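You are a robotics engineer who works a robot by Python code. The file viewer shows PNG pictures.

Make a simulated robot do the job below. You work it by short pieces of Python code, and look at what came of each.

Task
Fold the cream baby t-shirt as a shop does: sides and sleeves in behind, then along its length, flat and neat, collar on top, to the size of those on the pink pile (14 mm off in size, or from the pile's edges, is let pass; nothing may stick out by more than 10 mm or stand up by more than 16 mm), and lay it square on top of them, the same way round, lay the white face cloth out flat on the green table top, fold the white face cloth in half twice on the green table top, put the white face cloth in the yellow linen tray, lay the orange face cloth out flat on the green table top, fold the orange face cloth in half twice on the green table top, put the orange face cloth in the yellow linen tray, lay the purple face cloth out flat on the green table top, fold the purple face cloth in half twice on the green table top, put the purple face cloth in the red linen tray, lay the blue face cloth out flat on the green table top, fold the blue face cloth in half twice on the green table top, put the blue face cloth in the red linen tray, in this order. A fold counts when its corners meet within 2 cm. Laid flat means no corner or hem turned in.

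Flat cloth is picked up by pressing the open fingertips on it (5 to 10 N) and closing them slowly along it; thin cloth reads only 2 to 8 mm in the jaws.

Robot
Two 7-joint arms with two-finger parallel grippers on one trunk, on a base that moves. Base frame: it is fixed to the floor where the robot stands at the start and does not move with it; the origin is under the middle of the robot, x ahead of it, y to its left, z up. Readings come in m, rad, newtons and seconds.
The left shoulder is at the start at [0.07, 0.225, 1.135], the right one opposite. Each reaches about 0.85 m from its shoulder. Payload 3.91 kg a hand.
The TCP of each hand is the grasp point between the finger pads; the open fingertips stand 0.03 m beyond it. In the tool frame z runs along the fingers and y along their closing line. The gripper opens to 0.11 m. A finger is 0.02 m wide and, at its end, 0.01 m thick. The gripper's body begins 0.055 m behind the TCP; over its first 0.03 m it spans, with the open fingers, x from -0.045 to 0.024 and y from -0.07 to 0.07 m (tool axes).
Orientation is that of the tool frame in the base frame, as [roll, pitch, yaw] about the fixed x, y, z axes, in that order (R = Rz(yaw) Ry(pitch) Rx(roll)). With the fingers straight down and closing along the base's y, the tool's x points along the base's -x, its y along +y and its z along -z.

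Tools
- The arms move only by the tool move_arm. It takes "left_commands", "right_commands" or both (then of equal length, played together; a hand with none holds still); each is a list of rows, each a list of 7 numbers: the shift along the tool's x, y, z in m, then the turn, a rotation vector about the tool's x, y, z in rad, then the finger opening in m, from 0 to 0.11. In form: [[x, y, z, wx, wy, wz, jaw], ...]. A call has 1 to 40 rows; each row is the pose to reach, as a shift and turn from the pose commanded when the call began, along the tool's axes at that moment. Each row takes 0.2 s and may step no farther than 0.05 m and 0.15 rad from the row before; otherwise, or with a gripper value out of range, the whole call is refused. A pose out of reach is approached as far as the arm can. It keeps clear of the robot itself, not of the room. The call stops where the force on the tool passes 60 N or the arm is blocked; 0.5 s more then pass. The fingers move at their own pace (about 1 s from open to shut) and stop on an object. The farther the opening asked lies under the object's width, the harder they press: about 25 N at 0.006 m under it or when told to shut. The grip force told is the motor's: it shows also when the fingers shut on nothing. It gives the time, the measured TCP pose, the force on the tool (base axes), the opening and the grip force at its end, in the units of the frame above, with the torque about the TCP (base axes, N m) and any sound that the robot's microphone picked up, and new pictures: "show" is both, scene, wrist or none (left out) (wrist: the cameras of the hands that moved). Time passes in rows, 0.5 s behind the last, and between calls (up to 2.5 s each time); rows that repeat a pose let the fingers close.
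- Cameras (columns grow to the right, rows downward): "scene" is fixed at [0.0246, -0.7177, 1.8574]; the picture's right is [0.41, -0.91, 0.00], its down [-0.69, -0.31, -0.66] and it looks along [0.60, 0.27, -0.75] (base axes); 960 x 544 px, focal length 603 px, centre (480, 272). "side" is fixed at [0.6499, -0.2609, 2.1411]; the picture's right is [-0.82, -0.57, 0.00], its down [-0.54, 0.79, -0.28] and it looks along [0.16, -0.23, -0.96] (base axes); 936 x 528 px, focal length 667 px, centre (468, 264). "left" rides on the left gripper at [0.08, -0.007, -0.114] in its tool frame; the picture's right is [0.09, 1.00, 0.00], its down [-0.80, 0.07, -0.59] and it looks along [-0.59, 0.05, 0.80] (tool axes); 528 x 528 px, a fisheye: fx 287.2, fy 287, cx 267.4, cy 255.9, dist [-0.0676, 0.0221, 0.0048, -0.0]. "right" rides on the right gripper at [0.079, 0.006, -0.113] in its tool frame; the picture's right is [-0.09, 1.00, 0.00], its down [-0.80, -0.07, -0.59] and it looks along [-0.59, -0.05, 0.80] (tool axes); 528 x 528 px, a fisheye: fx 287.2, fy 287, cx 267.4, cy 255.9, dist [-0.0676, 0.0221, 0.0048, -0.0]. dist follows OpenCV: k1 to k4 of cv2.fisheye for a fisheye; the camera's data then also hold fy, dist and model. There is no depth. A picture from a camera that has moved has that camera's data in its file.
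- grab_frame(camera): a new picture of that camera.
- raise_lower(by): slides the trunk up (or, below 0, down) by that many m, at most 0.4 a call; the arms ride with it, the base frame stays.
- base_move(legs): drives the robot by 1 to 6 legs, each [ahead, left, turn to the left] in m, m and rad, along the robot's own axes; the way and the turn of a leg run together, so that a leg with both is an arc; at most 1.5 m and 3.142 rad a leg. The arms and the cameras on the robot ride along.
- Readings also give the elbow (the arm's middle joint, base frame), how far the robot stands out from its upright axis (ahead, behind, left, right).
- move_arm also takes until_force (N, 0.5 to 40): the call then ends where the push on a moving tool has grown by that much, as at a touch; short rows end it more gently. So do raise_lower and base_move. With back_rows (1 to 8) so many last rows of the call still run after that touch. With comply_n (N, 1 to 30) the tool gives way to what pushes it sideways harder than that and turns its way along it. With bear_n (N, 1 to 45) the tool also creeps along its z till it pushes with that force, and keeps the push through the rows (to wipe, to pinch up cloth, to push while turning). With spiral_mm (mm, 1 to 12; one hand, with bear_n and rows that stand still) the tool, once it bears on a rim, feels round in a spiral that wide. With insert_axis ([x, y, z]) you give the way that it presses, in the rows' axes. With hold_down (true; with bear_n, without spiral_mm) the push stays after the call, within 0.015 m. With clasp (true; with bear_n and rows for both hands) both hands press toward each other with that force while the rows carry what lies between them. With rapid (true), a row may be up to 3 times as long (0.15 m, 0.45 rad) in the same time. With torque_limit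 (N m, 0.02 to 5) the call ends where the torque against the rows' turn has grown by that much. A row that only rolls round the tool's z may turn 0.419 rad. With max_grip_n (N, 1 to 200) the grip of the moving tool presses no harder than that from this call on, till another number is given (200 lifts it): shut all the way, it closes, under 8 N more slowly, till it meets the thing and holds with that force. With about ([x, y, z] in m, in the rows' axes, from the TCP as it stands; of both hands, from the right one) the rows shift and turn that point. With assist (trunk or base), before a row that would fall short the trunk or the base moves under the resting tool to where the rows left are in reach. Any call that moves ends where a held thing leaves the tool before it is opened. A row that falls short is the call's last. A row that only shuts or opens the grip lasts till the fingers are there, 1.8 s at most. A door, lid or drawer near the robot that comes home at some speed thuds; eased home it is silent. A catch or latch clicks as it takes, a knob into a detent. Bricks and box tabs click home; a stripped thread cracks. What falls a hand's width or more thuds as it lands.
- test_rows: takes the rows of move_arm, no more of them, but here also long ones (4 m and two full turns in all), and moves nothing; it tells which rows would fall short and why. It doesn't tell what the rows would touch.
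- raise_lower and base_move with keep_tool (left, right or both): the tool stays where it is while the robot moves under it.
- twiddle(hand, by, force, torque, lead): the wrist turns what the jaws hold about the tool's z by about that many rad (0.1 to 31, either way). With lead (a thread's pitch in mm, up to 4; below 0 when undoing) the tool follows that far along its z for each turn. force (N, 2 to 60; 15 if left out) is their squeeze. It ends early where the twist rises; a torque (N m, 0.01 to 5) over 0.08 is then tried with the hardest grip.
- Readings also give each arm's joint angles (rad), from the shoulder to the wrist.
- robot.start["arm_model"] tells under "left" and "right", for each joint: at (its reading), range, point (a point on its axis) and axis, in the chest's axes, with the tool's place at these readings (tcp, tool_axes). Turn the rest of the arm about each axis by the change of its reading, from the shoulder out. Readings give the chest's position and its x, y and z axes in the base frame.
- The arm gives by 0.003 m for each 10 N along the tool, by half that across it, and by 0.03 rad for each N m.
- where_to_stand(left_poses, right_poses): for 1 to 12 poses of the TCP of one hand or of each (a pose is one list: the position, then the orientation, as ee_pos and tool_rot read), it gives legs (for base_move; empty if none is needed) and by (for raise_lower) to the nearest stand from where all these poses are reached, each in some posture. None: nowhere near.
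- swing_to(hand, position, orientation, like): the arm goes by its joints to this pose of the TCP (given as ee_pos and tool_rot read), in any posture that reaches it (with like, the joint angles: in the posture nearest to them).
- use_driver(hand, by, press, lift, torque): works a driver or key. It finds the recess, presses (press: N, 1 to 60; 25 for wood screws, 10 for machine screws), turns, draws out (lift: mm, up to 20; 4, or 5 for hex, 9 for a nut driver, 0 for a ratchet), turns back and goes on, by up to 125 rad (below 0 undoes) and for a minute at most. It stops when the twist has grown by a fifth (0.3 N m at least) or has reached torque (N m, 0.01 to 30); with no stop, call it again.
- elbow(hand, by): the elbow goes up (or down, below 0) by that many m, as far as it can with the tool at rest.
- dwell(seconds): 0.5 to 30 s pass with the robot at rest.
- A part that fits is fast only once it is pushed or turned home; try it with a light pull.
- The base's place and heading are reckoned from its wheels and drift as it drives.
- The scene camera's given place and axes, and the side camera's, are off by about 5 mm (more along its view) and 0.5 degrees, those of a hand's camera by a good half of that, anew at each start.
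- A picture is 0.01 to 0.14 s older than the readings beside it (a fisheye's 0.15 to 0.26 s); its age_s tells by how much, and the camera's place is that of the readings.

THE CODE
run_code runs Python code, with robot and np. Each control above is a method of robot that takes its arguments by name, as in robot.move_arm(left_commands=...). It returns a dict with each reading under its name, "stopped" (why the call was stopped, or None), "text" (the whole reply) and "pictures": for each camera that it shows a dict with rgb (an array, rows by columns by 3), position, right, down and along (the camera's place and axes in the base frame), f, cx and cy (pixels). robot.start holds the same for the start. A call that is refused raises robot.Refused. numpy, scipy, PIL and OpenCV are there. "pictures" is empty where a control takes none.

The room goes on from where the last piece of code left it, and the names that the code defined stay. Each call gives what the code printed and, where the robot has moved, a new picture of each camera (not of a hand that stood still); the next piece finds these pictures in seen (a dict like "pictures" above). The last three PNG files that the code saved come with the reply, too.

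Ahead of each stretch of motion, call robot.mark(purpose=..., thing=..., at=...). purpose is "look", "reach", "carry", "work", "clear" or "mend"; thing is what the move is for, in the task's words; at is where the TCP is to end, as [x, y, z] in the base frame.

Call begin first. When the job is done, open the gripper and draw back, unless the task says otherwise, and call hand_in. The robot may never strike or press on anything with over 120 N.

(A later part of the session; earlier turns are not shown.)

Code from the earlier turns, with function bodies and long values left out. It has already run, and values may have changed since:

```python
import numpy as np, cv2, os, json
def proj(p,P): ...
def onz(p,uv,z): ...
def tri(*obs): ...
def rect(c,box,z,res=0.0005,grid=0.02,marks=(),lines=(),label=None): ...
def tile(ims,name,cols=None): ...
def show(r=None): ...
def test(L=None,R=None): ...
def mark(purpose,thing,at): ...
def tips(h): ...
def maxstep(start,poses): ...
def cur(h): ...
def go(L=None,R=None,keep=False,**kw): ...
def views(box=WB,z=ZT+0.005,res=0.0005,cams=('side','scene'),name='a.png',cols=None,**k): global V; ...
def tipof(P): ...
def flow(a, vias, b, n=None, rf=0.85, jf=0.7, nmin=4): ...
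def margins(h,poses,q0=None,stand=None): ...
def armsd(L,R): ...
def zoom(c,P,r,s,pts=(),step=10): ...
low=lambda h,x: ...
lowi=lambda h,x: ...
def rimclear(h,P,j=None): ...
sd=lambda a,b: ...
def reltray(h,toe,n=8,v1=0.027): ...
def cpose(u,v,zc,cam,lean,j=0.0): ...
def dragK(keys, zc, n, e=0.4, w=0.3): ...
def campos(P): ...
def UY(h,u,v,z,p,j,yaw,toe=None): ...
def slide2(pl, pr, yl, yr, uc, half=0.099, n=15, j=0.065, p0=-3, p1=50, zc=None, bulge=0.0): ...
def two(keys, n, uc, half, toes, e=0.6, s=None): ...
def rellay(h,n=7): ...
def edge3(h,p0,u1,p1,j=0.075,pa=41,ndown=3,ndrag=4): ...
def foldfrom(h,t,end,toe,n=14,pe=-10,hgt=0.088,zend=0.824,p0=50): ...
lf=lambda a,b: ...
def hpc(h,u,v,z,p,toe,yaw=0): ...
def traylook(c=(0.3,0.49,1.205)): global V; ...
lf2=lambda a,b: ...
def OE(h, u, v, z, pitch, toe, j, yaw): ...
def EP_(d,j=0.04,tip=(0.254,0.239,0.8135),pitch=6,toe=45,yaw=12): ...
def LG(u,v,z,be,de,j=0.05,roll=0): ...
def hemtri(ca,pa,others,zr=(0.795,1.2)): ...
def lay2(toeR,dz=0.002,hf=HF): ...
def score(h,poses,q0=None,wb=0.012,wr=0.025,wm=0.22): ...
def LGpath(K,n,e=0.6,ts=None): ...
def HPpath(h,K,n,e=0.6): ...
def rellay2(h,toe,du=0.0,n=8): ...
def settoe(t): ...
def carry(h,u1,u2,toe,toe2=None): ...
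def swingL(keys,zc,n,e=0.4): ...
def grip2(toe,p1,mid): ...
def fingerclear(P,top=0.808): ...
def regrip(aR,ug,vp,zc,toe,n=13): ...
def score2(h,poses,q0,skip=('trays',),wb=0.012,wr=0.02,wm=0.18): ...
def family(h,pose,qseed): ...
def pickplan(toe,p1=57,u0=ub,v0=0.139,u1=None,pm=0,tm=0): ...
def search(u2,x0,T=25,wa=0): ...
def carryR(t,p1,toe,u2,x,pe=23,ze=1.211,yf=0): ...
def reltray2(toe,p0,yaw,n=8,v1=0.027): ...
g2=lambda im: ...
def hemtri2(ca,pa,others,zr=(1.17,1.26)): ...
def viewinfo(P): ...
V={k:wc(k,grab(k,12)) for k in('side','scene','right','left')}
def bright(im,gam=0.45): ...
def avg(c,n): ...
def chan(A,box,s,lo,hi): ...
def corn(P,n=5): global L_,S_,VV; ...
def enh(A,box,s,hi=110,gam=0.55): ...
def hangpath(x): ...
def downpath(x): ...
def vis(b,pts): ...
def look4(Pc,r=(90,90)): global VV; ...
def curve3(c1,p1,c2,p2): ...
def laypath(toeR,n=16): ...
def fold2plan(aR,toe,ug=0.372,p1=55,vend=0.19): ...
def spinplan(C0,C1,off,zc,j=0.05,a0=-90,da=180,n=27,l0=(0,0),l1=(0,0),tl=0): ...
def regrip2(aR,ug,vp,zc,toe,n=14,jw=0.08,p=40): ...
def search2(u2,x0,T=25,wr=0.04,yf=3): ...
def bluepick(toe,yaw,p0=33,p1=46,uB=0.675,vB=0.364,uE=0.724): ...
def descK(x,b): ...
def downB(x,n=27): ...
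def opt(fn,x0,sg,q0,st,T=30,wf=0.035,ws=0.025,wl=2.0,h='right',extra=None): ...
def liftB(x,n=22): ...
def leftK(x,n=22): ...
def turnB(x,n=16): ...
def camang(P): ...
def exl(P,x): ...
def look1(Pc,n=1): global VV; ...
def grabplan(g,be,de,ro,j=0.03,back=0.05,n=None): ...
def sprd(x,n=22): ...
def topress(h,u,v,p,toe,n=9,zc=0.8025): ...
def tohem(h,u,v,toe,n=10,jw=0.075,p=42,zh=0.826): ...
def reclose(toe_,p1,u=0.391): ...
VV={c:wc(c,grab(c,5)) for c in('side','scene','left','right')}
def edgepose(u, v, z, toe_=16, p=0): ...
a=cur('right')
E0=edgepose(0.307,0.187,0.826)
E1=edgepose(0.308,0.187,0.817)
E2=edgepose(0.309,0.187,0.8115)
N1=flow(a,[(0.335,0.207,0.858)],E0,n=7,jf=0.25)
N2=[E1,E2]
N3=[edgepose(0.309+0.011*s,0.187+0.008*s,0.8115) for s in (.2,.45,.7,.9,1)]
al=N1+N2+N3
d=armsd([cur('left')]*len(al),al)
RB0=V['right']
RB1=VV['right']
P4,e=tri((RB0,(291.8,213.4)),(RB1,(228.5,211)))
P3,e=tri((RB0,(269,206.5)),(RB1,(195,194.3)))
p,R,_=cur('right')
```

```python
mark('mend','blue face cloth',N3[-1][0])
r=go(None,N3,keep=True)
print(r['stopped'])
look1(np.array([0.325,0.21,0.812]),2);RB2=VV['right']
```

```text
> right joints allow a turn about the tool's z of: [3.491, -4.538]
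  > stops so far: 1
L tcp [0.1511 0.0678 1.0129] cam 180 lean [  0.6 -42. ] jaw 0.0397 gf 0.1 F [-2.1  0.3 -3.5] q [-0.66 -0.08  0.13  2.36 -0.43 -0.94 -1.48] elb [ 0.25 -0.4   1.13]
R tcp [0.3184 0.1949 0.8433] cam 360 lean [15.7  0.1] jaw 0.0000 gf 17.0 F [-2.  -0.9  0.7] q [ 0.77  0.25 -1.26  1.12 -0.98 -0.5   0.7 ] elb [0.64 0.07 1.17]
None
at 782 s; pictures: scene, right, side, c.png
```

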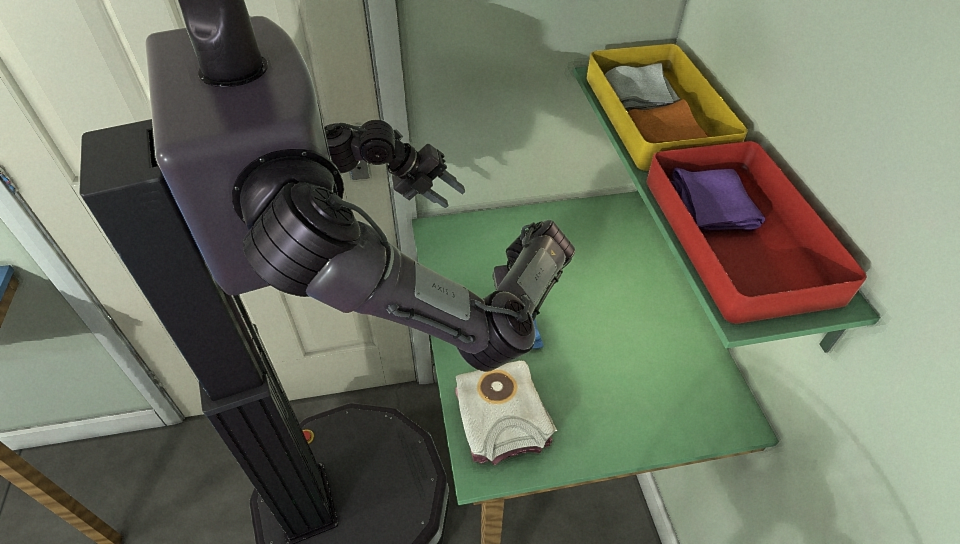

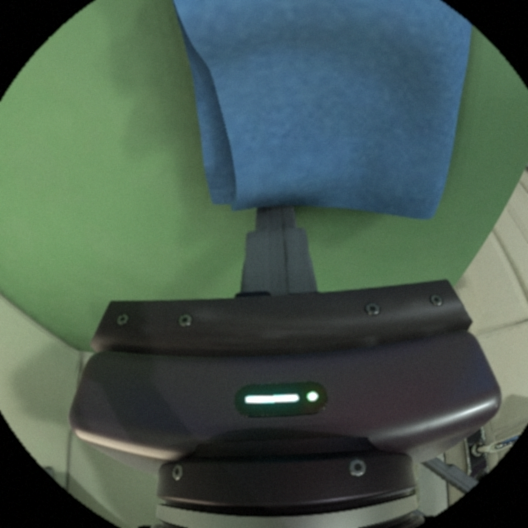

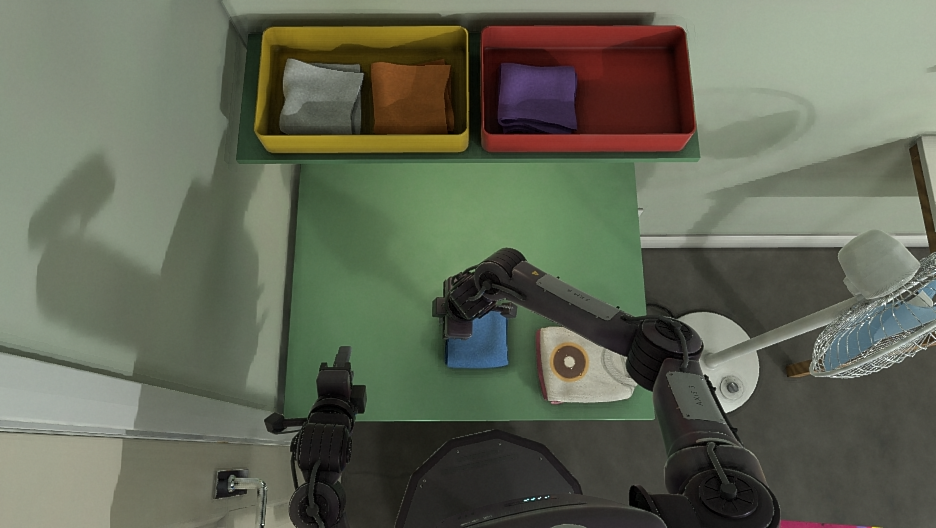

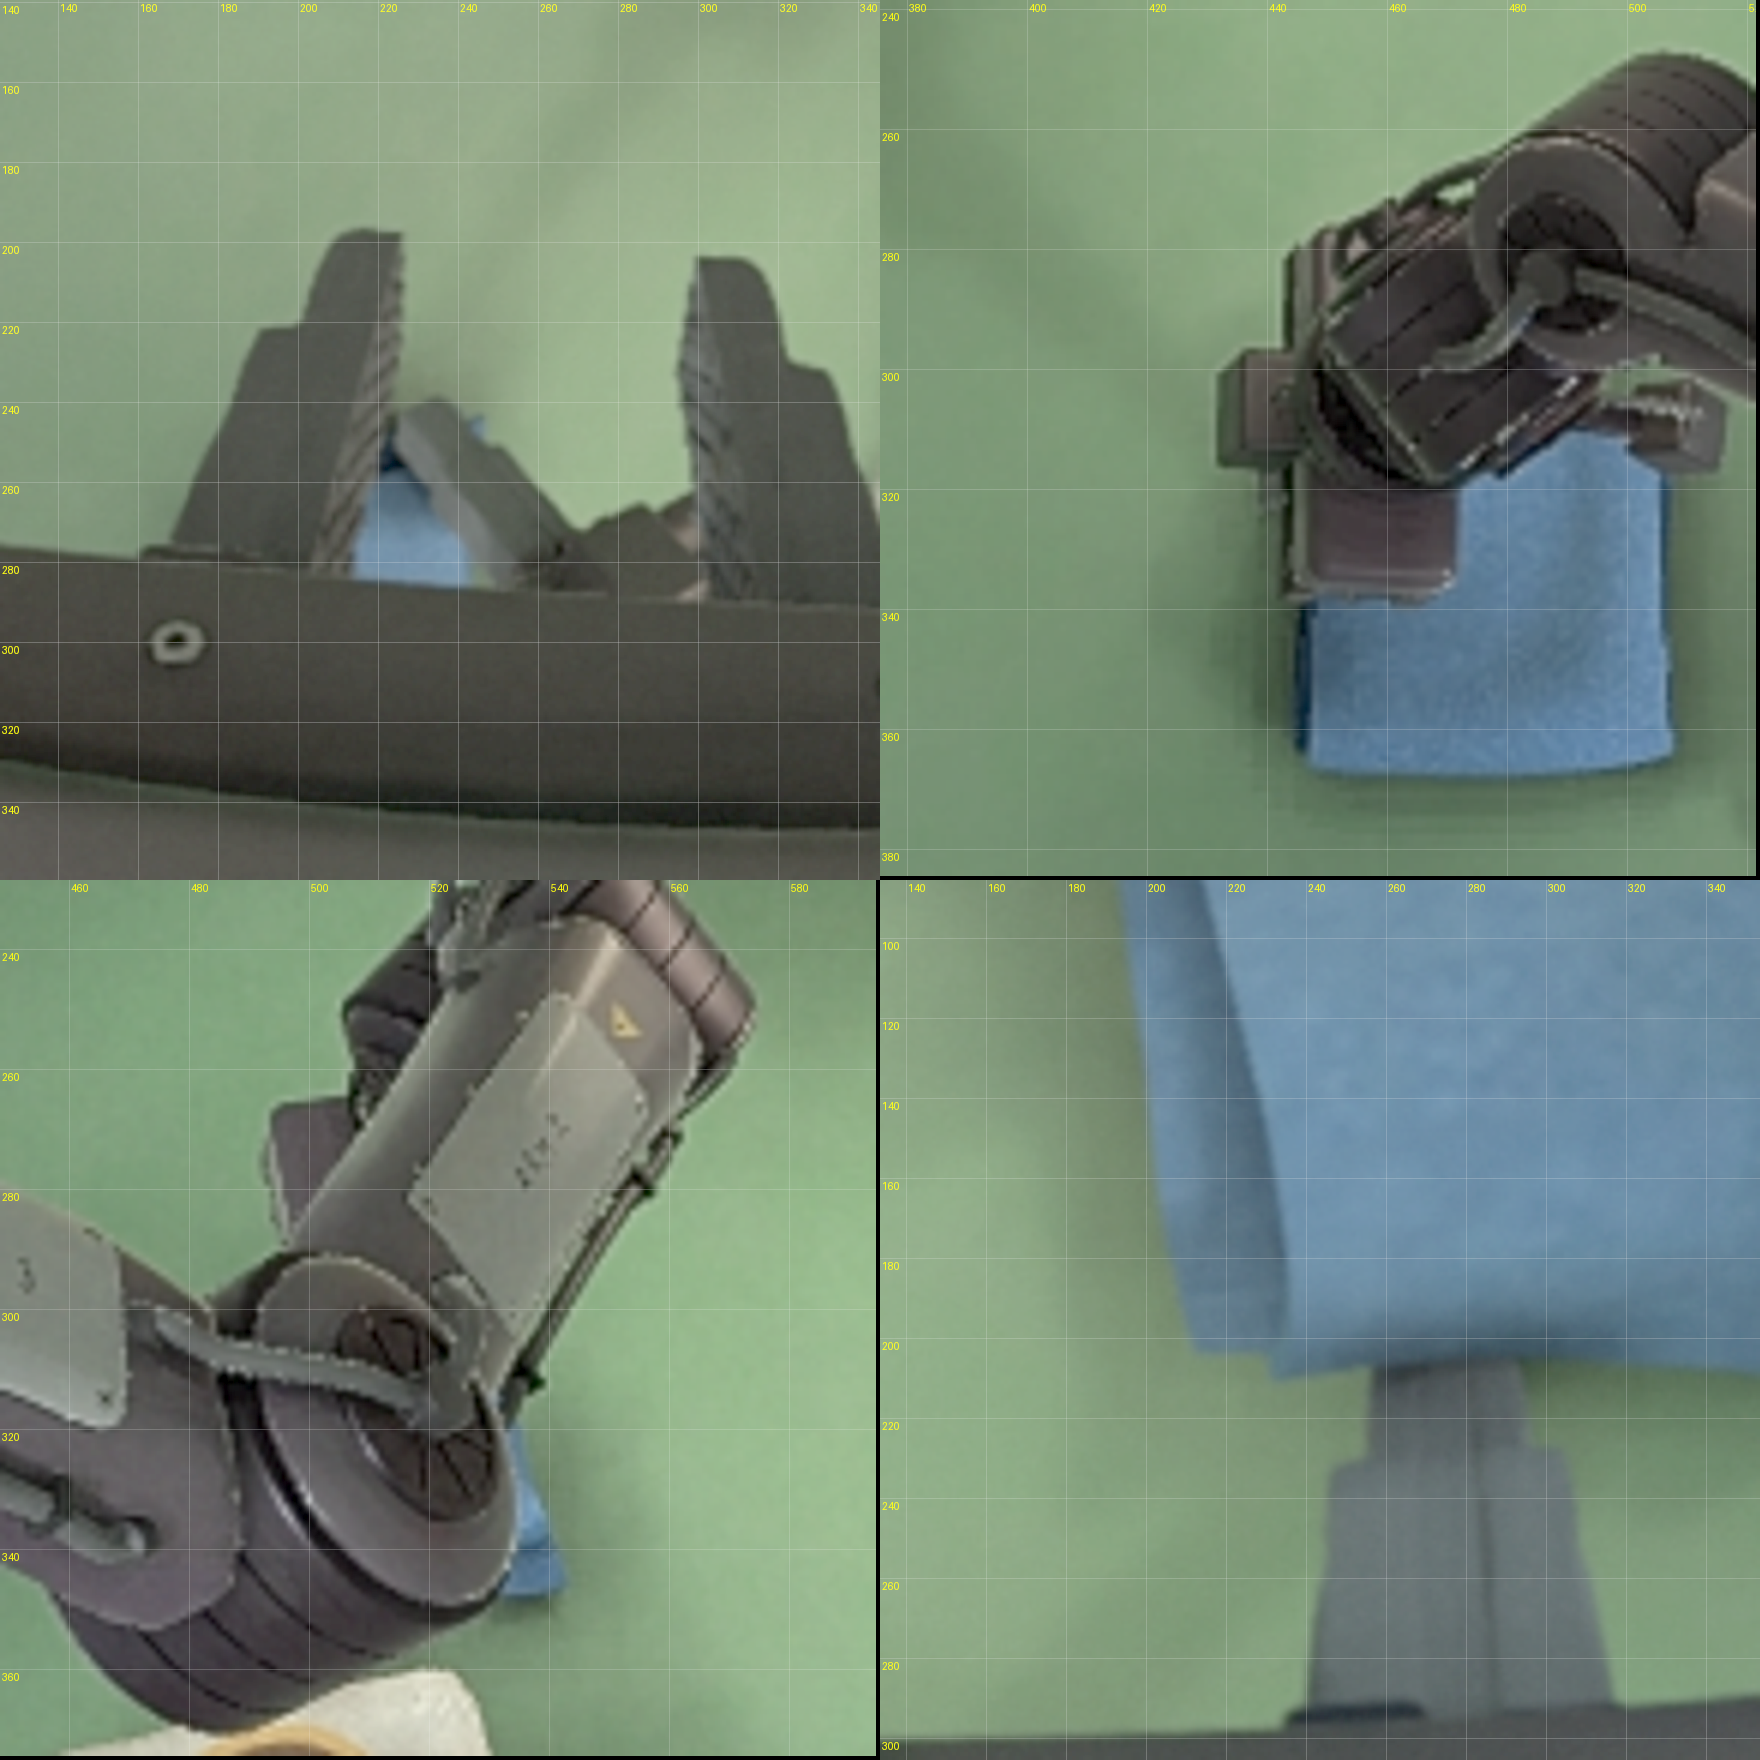

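```python
for z in(0.812,0.816,0.82):print(z,onz(RB2,(231.5,210.5),z),onz(RB2,(211.5,203),z))
tile([bright(zoom(RB2,(0.35,0.2,0.812),150,6,step=20),0.7),rect(RB2,(0.28,0.08,0.46,0.26),0.815,0.0002)],'a.png',2)
```

```text
0.812 [0.3157 0.219  0.812 ] [0.3229 0.229  0.812 ]
0.816 [0.3193 0.2181 0.816 ] [0.3262 0.2277 0.816 ]
0.82 [0.3229 0.2171 0.82  ] [0.3296 0.2265 0.82  ]
at 782 s; pictures: none, as the robot has not moved
```

```python
N4=[edgepose(0.3208,0.198,0.8118),edgepose(0.3212,0.2005,0.812),edgepose(0.319,0.2015,0.8125),edgepose(0.313,0.2015,0.816),edgepose(0.309,0.2005,0.826),edgepose(0.312,0.198,0.840),edgepose(0.320,0.195,0.849)]
print(maxstep(cur('right'),N4),margins('right',N4))
mark('mend','blue face cloth',N4[-1][0])
r=go(None,N4)
print(r['stopped'])
look1(np.array([0.325,0.21,0.812]),2);RB3=VV['right']
```

```text
0.3229875967499699 mar 0.38@6 j4 body 0.042@3 err 0.000  q [ 0.79  0.28 -1.22  1.22 -1.08 -0.52  0.77]
  > right joints allow a turn about the tool's z of: [3.316, -4.712]
  > stops so far: 1
L tcp [0.151  0.0679 1.0128] cam 180 lean [  0.6 -42. ] jaw 0.0397 gf 0.1 F [-2.7  0.7 -3.1] q [-0.66 -0.08  0.13  2.36 -0.43 -0.94 -1.48] elb [ 0.25 -0.4   1.13]
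R tcp [0.3184 0.1954 0.881 ] cam 360 lean [15.7  0.1] jaw 0.0000 gf 17.2 F [-0.2 -1.8  1. ] q [ 0.79  0.28 -1.21  1.23 -1.09 -0.54  0.79] elb [0.65 0.08 1.18]
None
at 784 s; pictures: scene, right, side, c.png
```

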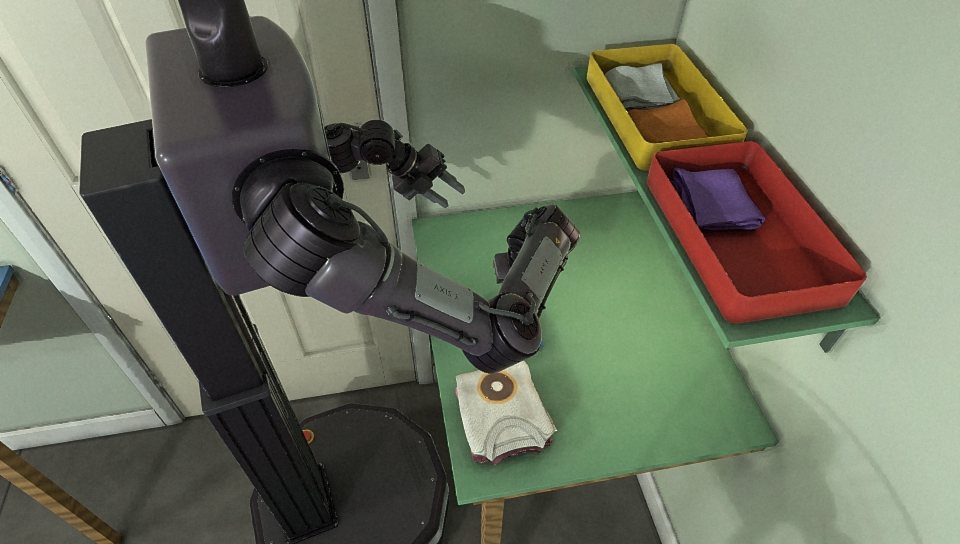

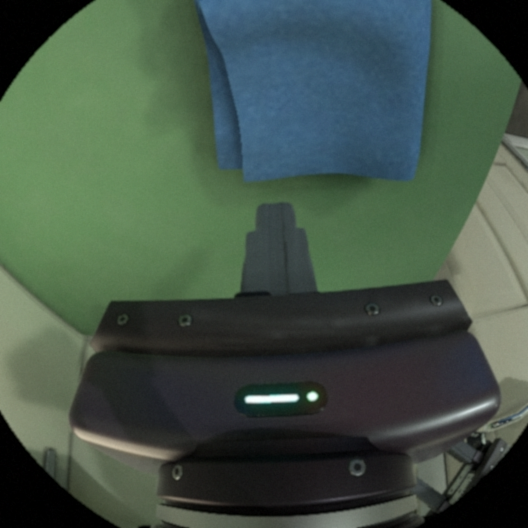

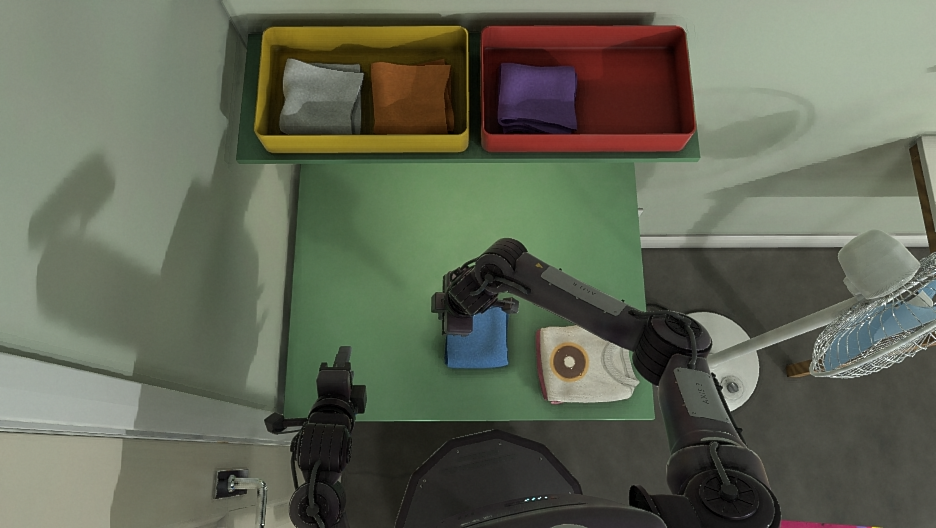

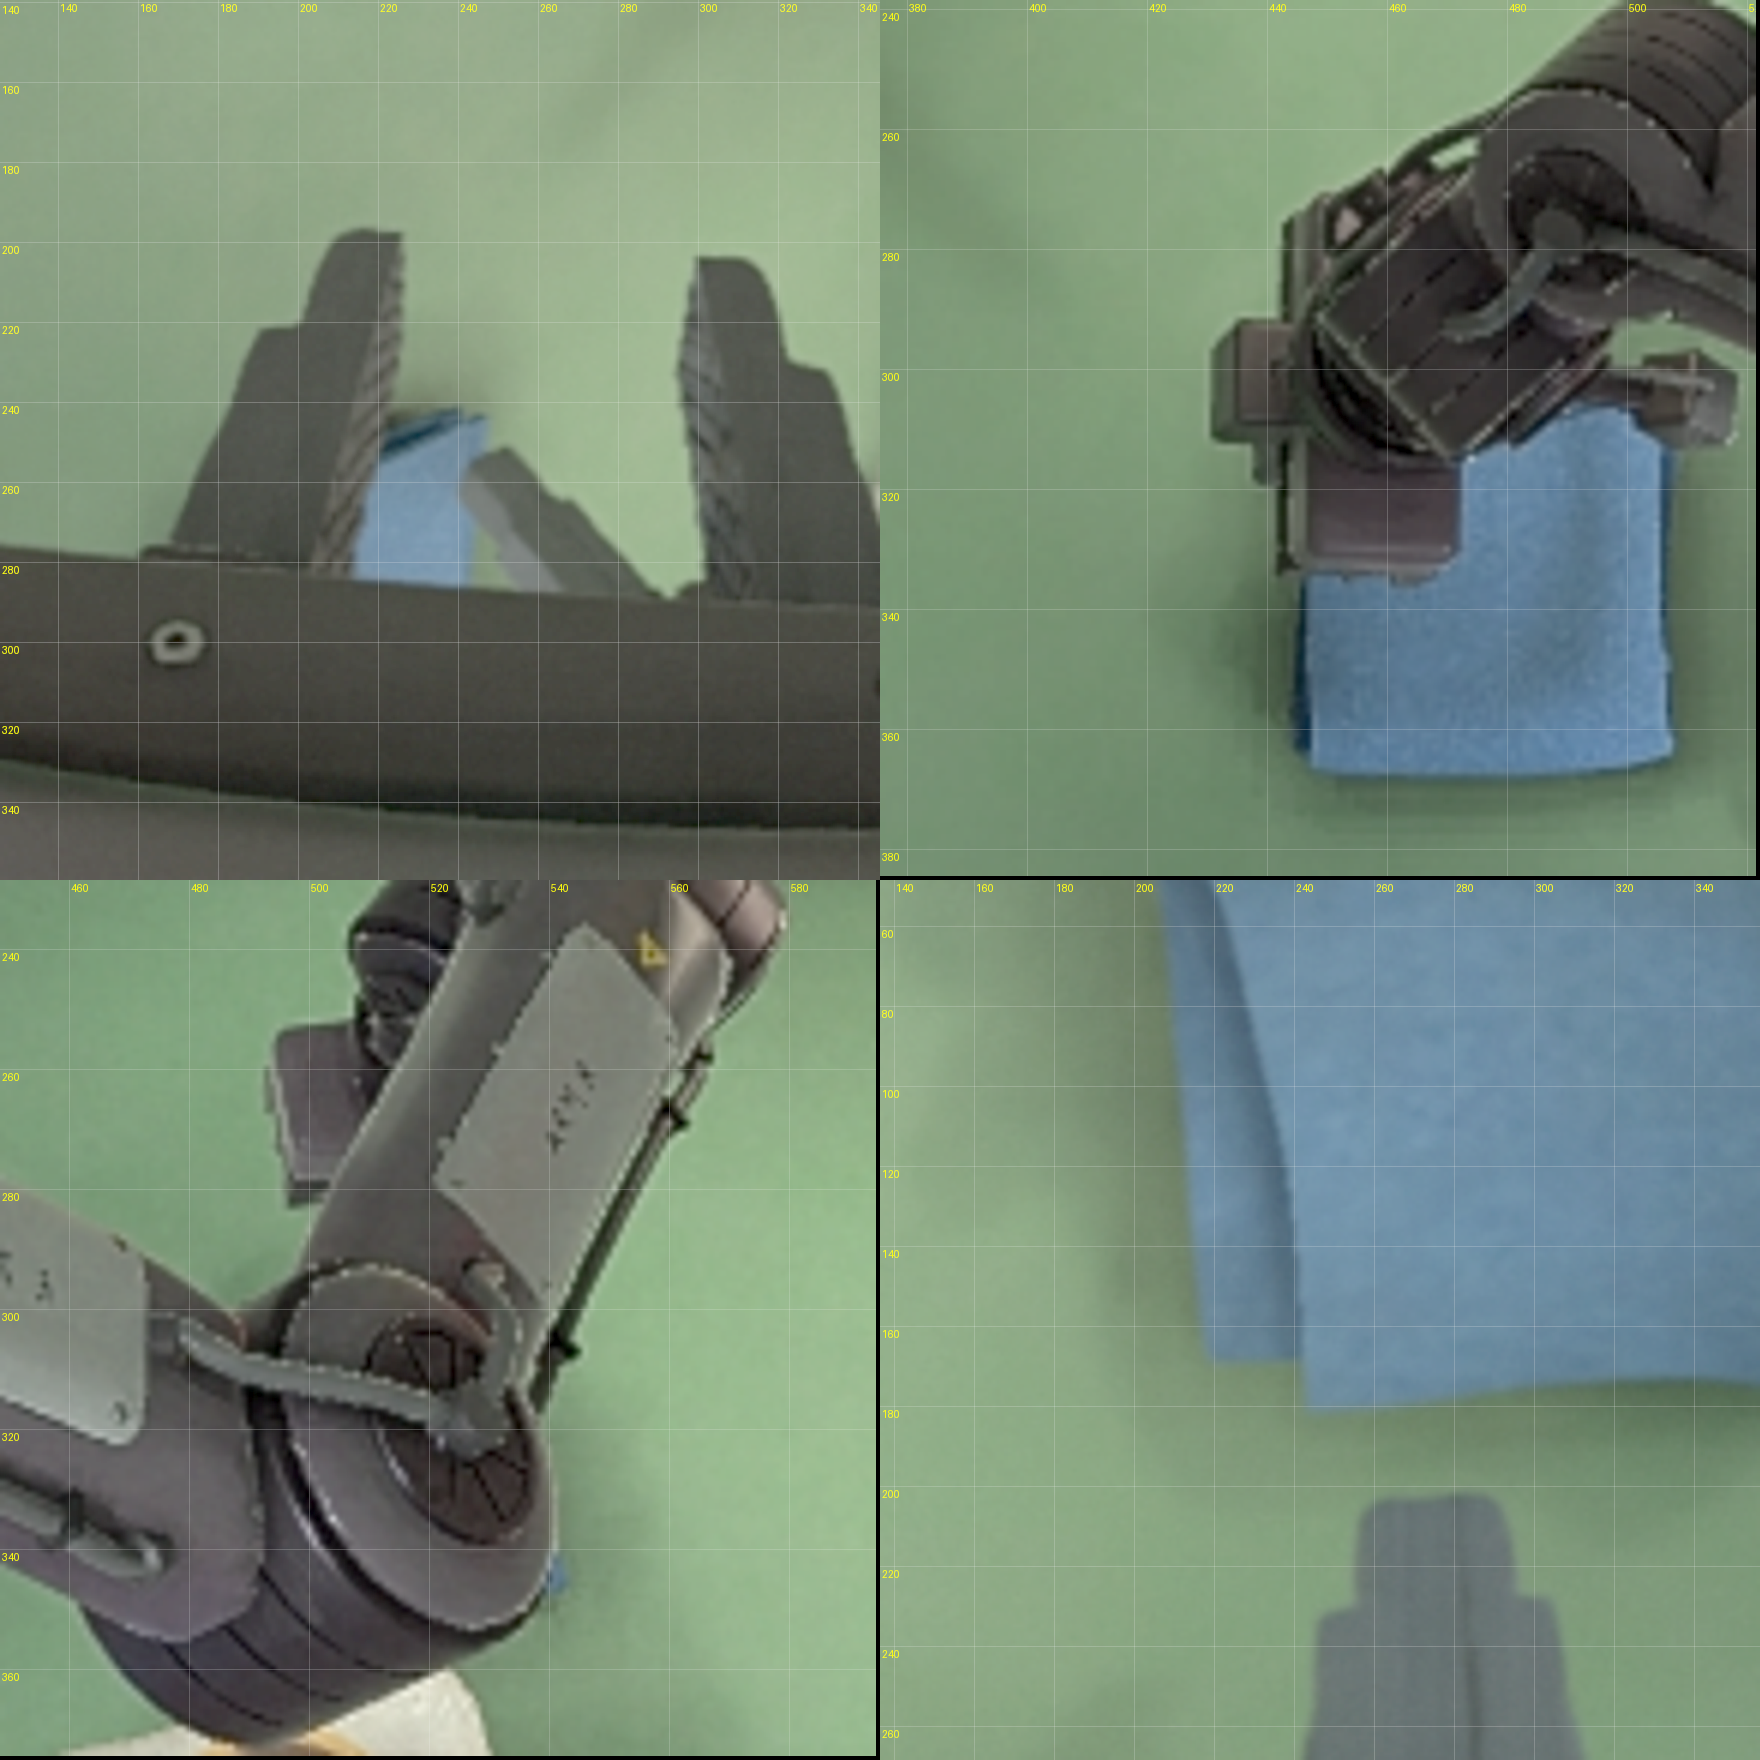

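```python
a4=onz(RB3,(242.8,181.5),0.8202);a3=onz(RB3,(218.5,168.7),0.813);print(a4,a3,np.linalg.norm(a4-a3))
print(tri((RB3,(242.8,181.5)),(VV['left'],(247.5,243.3))),tri((RB3,(218.5,168.7)),(VV['left'],(240,241.5))))
print(tri((RB1,(228.5,211)),(V['left'],(246.3,243.2))),tri((RB1,(195,194.3)),(V['left'],(239.5,241.5))))
tile([bright(zoom(V['left'],(0.32,0.21,0.812),25,16,step=10),0.6),bright(zoom(VV['left'],(0.32,0.21,0.812),25,16,step=10),0.6)],'a.png',2)
```

```text
[0.3136 0.2143 0.8202] [0.3211 0.2296 0.813 ] 0.018504772994101644
(array([0.312 , 0.2177, 0.8217]), [np.float64(0.004028749694063467), np.float64(0.004028749694063421)]) (array([0.318 , 0.2274, 0.8041]), [np.float64(0.0045851743364333005), np.float64(0.004585174336433366)])
(array([0.3105, 0.2143, 0.8224]), [np.float64(0.00432637533843814), np.float64(0.004326375338438151)]) (array([0.3175, 0.2257, 0.806 ]), [np.float64(0.005015920418842526), np.float64(0.005015920418842449)])
at 784 s; pictures: a.png
```

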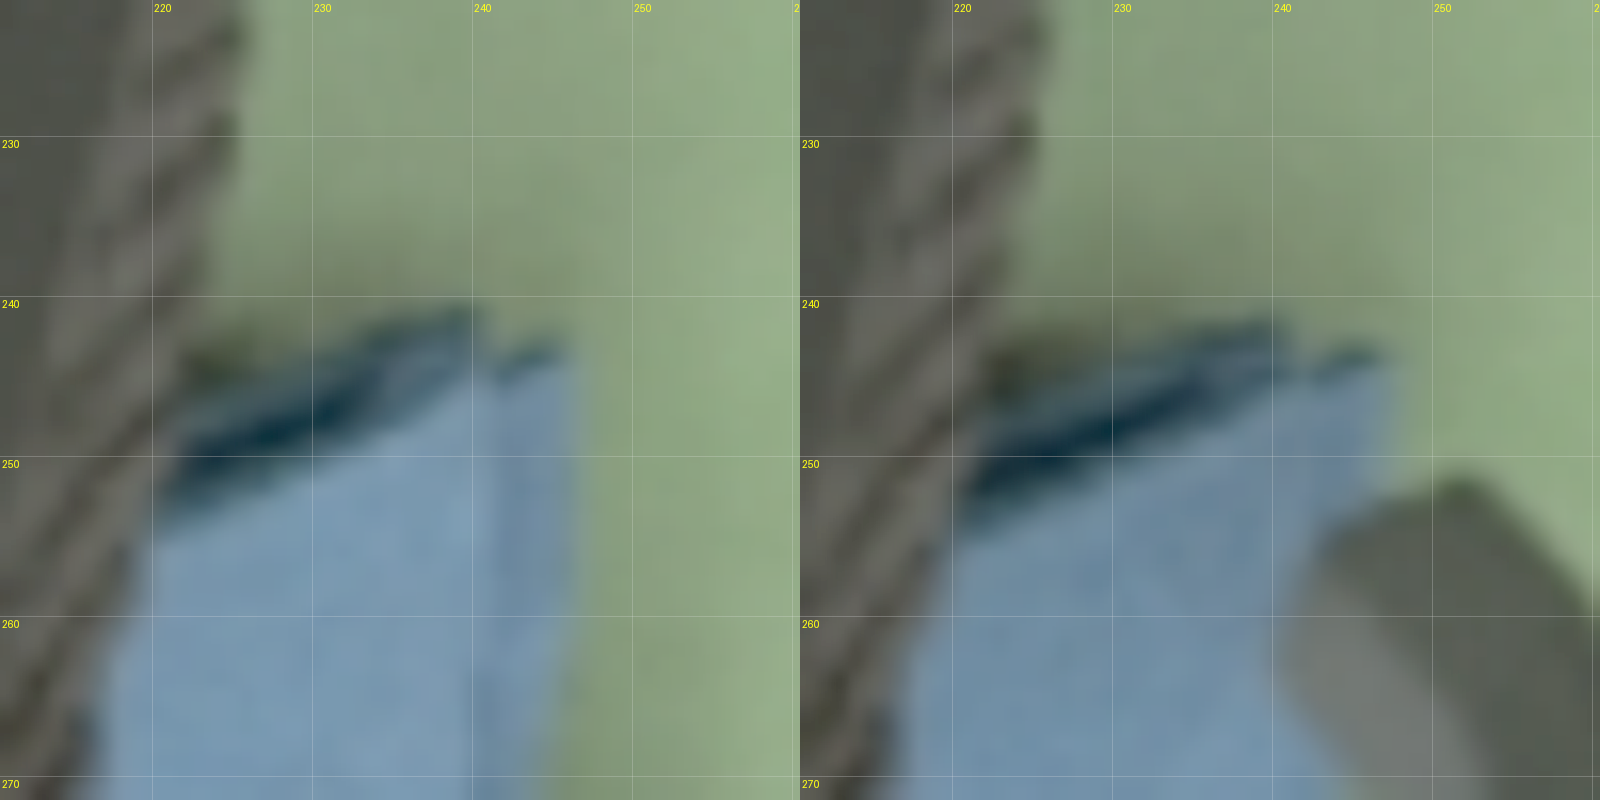

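```python
SP=spinplan((0.379,0.165),(0.366,0.068),(-0.010,0.032),0.8110,tl=0,n=28)
a=cur('right');hb=(SP[0][0]+[0,0,0.024],SP[0][1],0.05)
AP=flow(a,[(0.342,0.196,0.860)],hb,rf=0.92)
DN=[(SP[0][0]+[-0.002,-0.003,0.011],SP[0][1],0.05),(SP[0][0]+[-0.0005,-0.001,0.003],SP[0][1],0.05),SP[0]]
print(len(AP),maxstep(a,AP+DN+SP[1:]))
print(margins('right',AP+DN));print(margins('right',AP+DN+SP[1:]))
al=AP+DN+SP[1:];print(armsd([cur('left')]*len(al),al).min())
low=[min((r[0]+r[1]@np.array([x,y,0.03]))[2] for x in(-.01,.01) for y in(-r[2]/2-.0085,r[2]/2+.0085)) for r in AP];print(np.round(low,3))
print(test(None,AP+DN) if True else '')
```

```text
15 0.9902938254485136
mar 0.12@12 j4 body 0.039@17 err 0.000  q [ 0.63  0.15 -0.93  1.01 -1.22 -0.94  2.14]
mar 0.12@12 j4 body 0.038@23 err 0.000  q [ 0.92  0.28 -1.79  1.56 -1.14 -0.61 -0.14]
0.122
[0.851 0.852 0.854 0.855 0.856 0.857 0.857 0.857 0.855 0.852 0.848 0.844 0.84  0.837 0.835]
every row is in reach
at 784 s; pictures: scene, side
```

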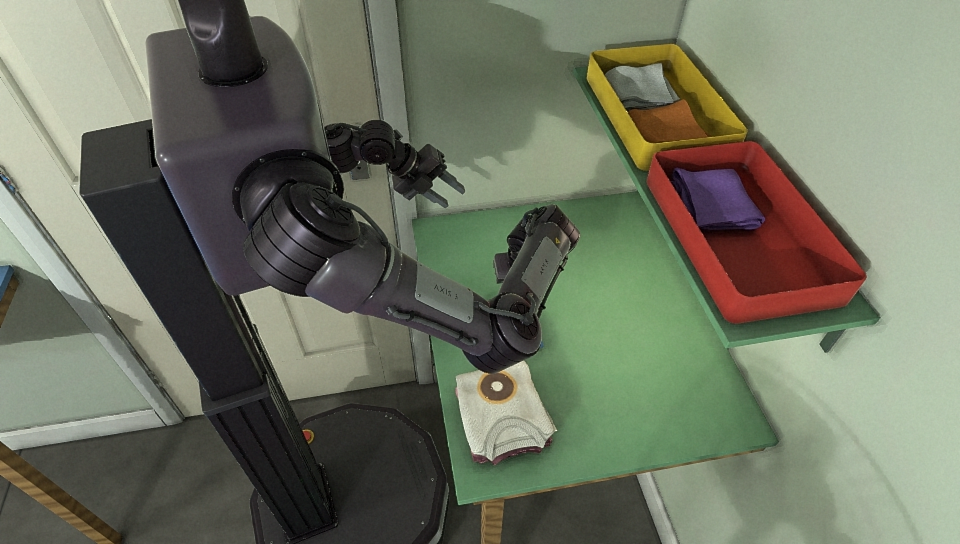

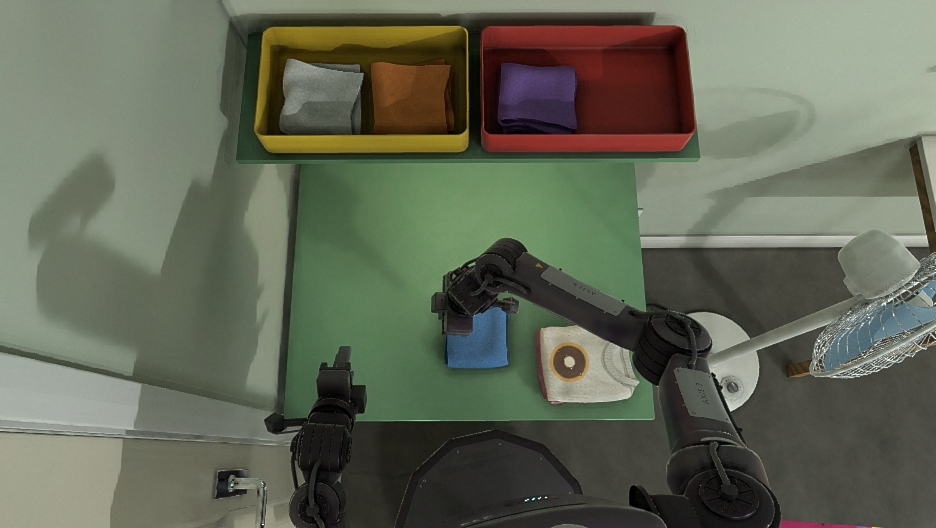

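```python
mark('reach','blue face cloth',SP[0][0])
r=go(None,AP+DN,keep=True)
print(r['stopped']);print(tips('right'))
look1(np.array([0.35,0.2,0.812]),2)
```

```text
> right joints allow a turn about the tool's z of: [2.618, -6.109]
  > stops so far: 1
L tcp [0.151  0.0669 1.0131] cam 180 lean [  0.6 -42. ] jaw 0.0397 gf 0.0 F [-2.6  0.3 -3.3] q [-0.66 -0.08  0.13  2.36 -0.42 -0.94 -1.49] elb [ 0.25 -0.4   1.13]
R tcp [0.3678 0.1957 0.8438] cam 270 lean [ 0.2 -0.1] jaw 0.0500 gf 0.1 F [-3.2 -3.7  8.2] q [ 0.62  0.15 -0.9   1.04 -1.23 -0.97  2.14] elb [0.62 0.04 1.14]
None
[[0.4025 0.197  0.811 ]
 [0.394  0.197  0.811 ]
 [0.344  0.197  0.811 ]
 [0.3355 0.197  0.811 ]]
at 788 s; pictures: scene, right, side, c.png
```

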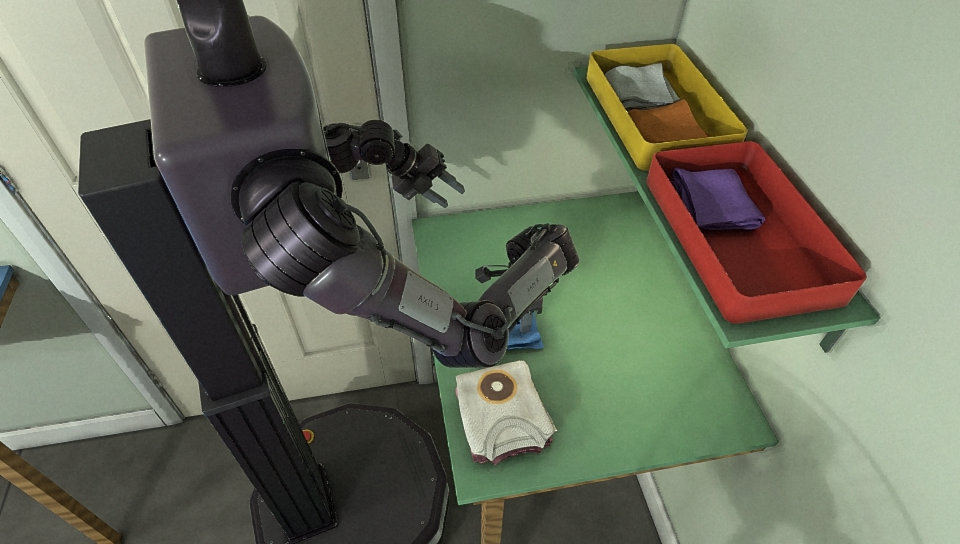

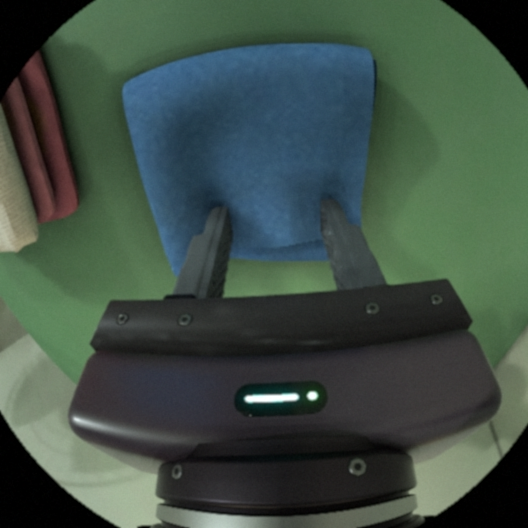

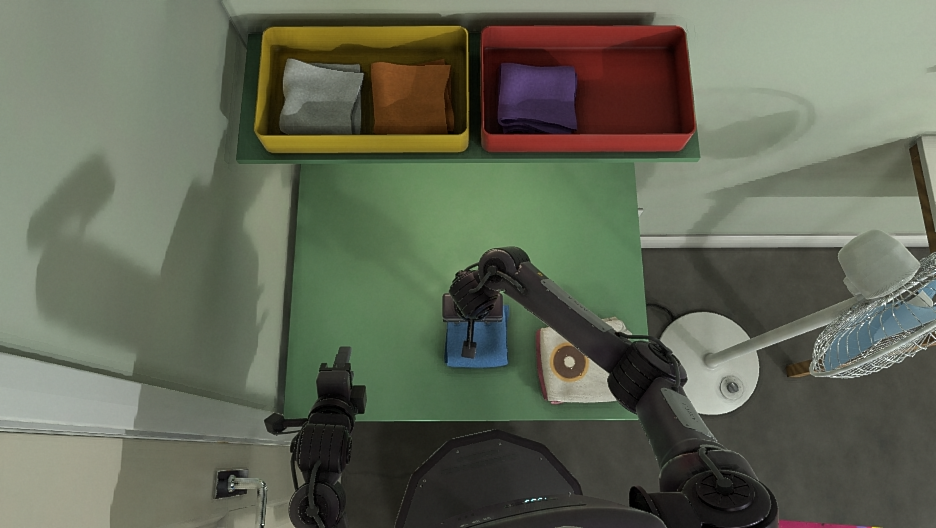

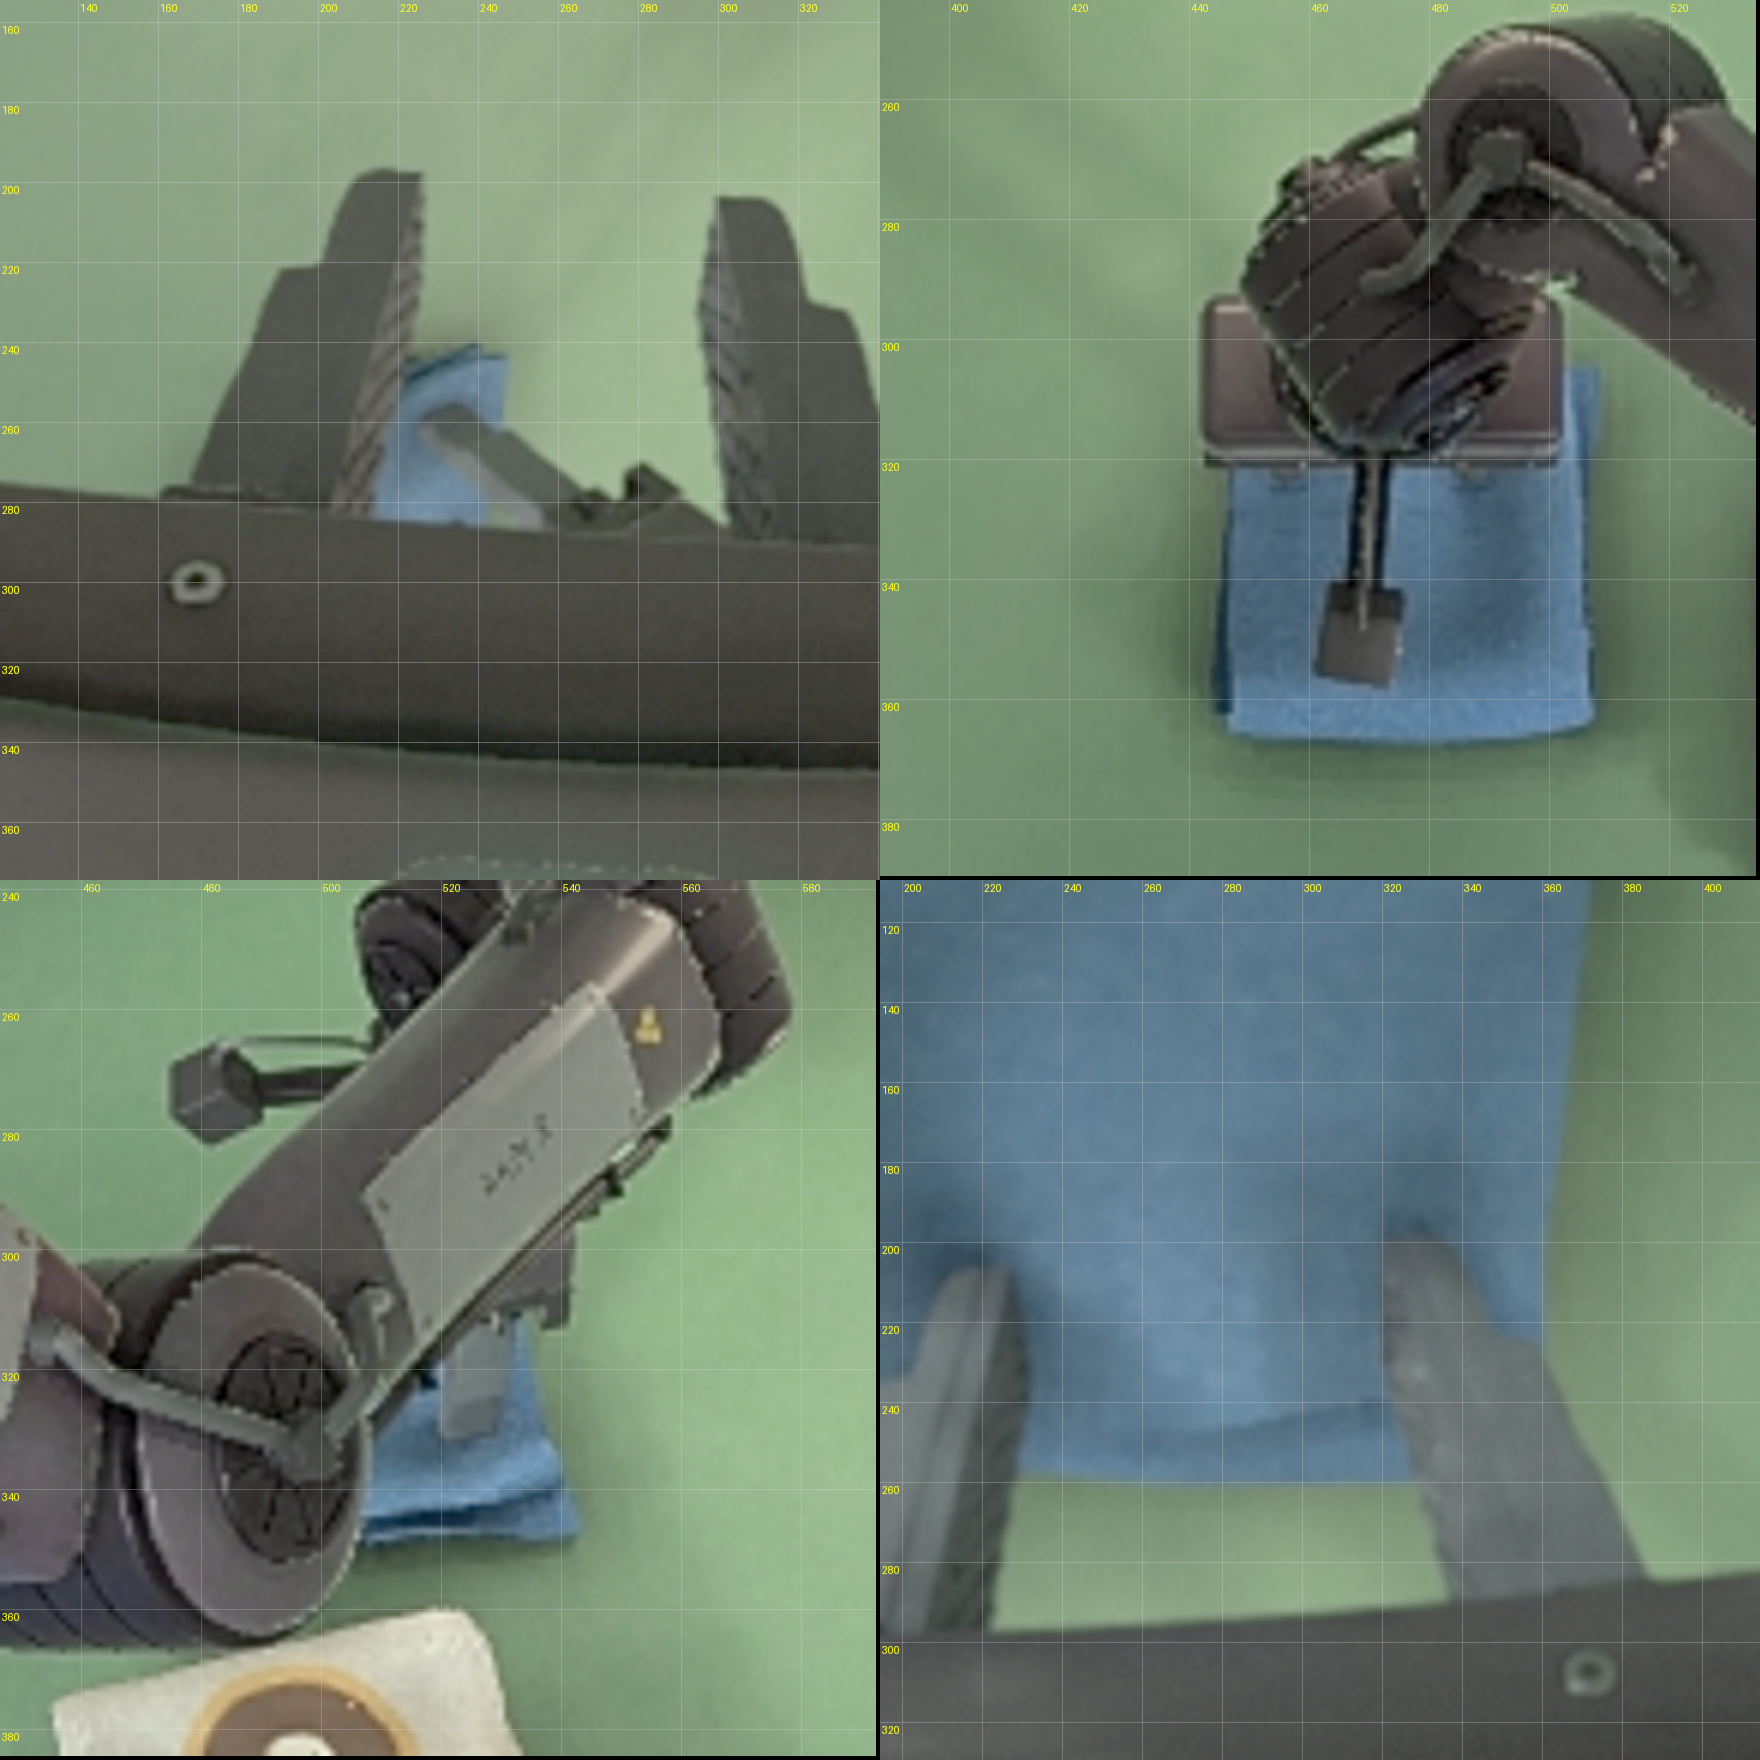

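```python
print(margins('right',SP[1:]),maxstep(cur('right'),SP[1:]))
mark('carry','blue face cloth',SP[-1][0])
r=go(None,SP[1:],keep=True)
print(r['stopped']);print(tips('right'))
views((0.27,-0.04,0.49,0.19),0.812,0.0003,cams=('side','scene','right','left'),cols=2)
```

```text
mar 0.22@10 j4 body 0.038@4 err 0.000  q [ 0.91  0.28 -1.77  1.55 -1.14 -0.62 -0.16] 0.9902938254485136
  > right joints allow a turn about the tool's z of: [6.283, -3.316]
  > stops so far: 1
L tcp [0.1512 0.0677 1.0129] cam 180 lean [  0.6 -42. ] jaw 0.0397 gf 0.0 F [-2.8 -0.6 -2.5] q [-0.66 -0.08  0.13  2.36 -0.43 -0.94 -1.48] elb [ 0.25 -0.4   1.13]
R tcp [0.3754 0.0378 0.8436] cam 90 lean [ 0.3 -0.3] jaw 0.0498 gf 0.0 F [2.5 2.9 8.3] q [ 0.92  0.28 -1.78  1.58 -1.15 -0.62 -0.13] elb [0.65 0.09 1.2 ]
None
[[0.3426 0.036  0.811 ]
 [0.3511 0.036  0.811 ]
 [0.4009 0.036  0.811 ]
 [0.4094 0.036  0.811 ]]
at 794 s; pictures: scene, right, side, a.png
```

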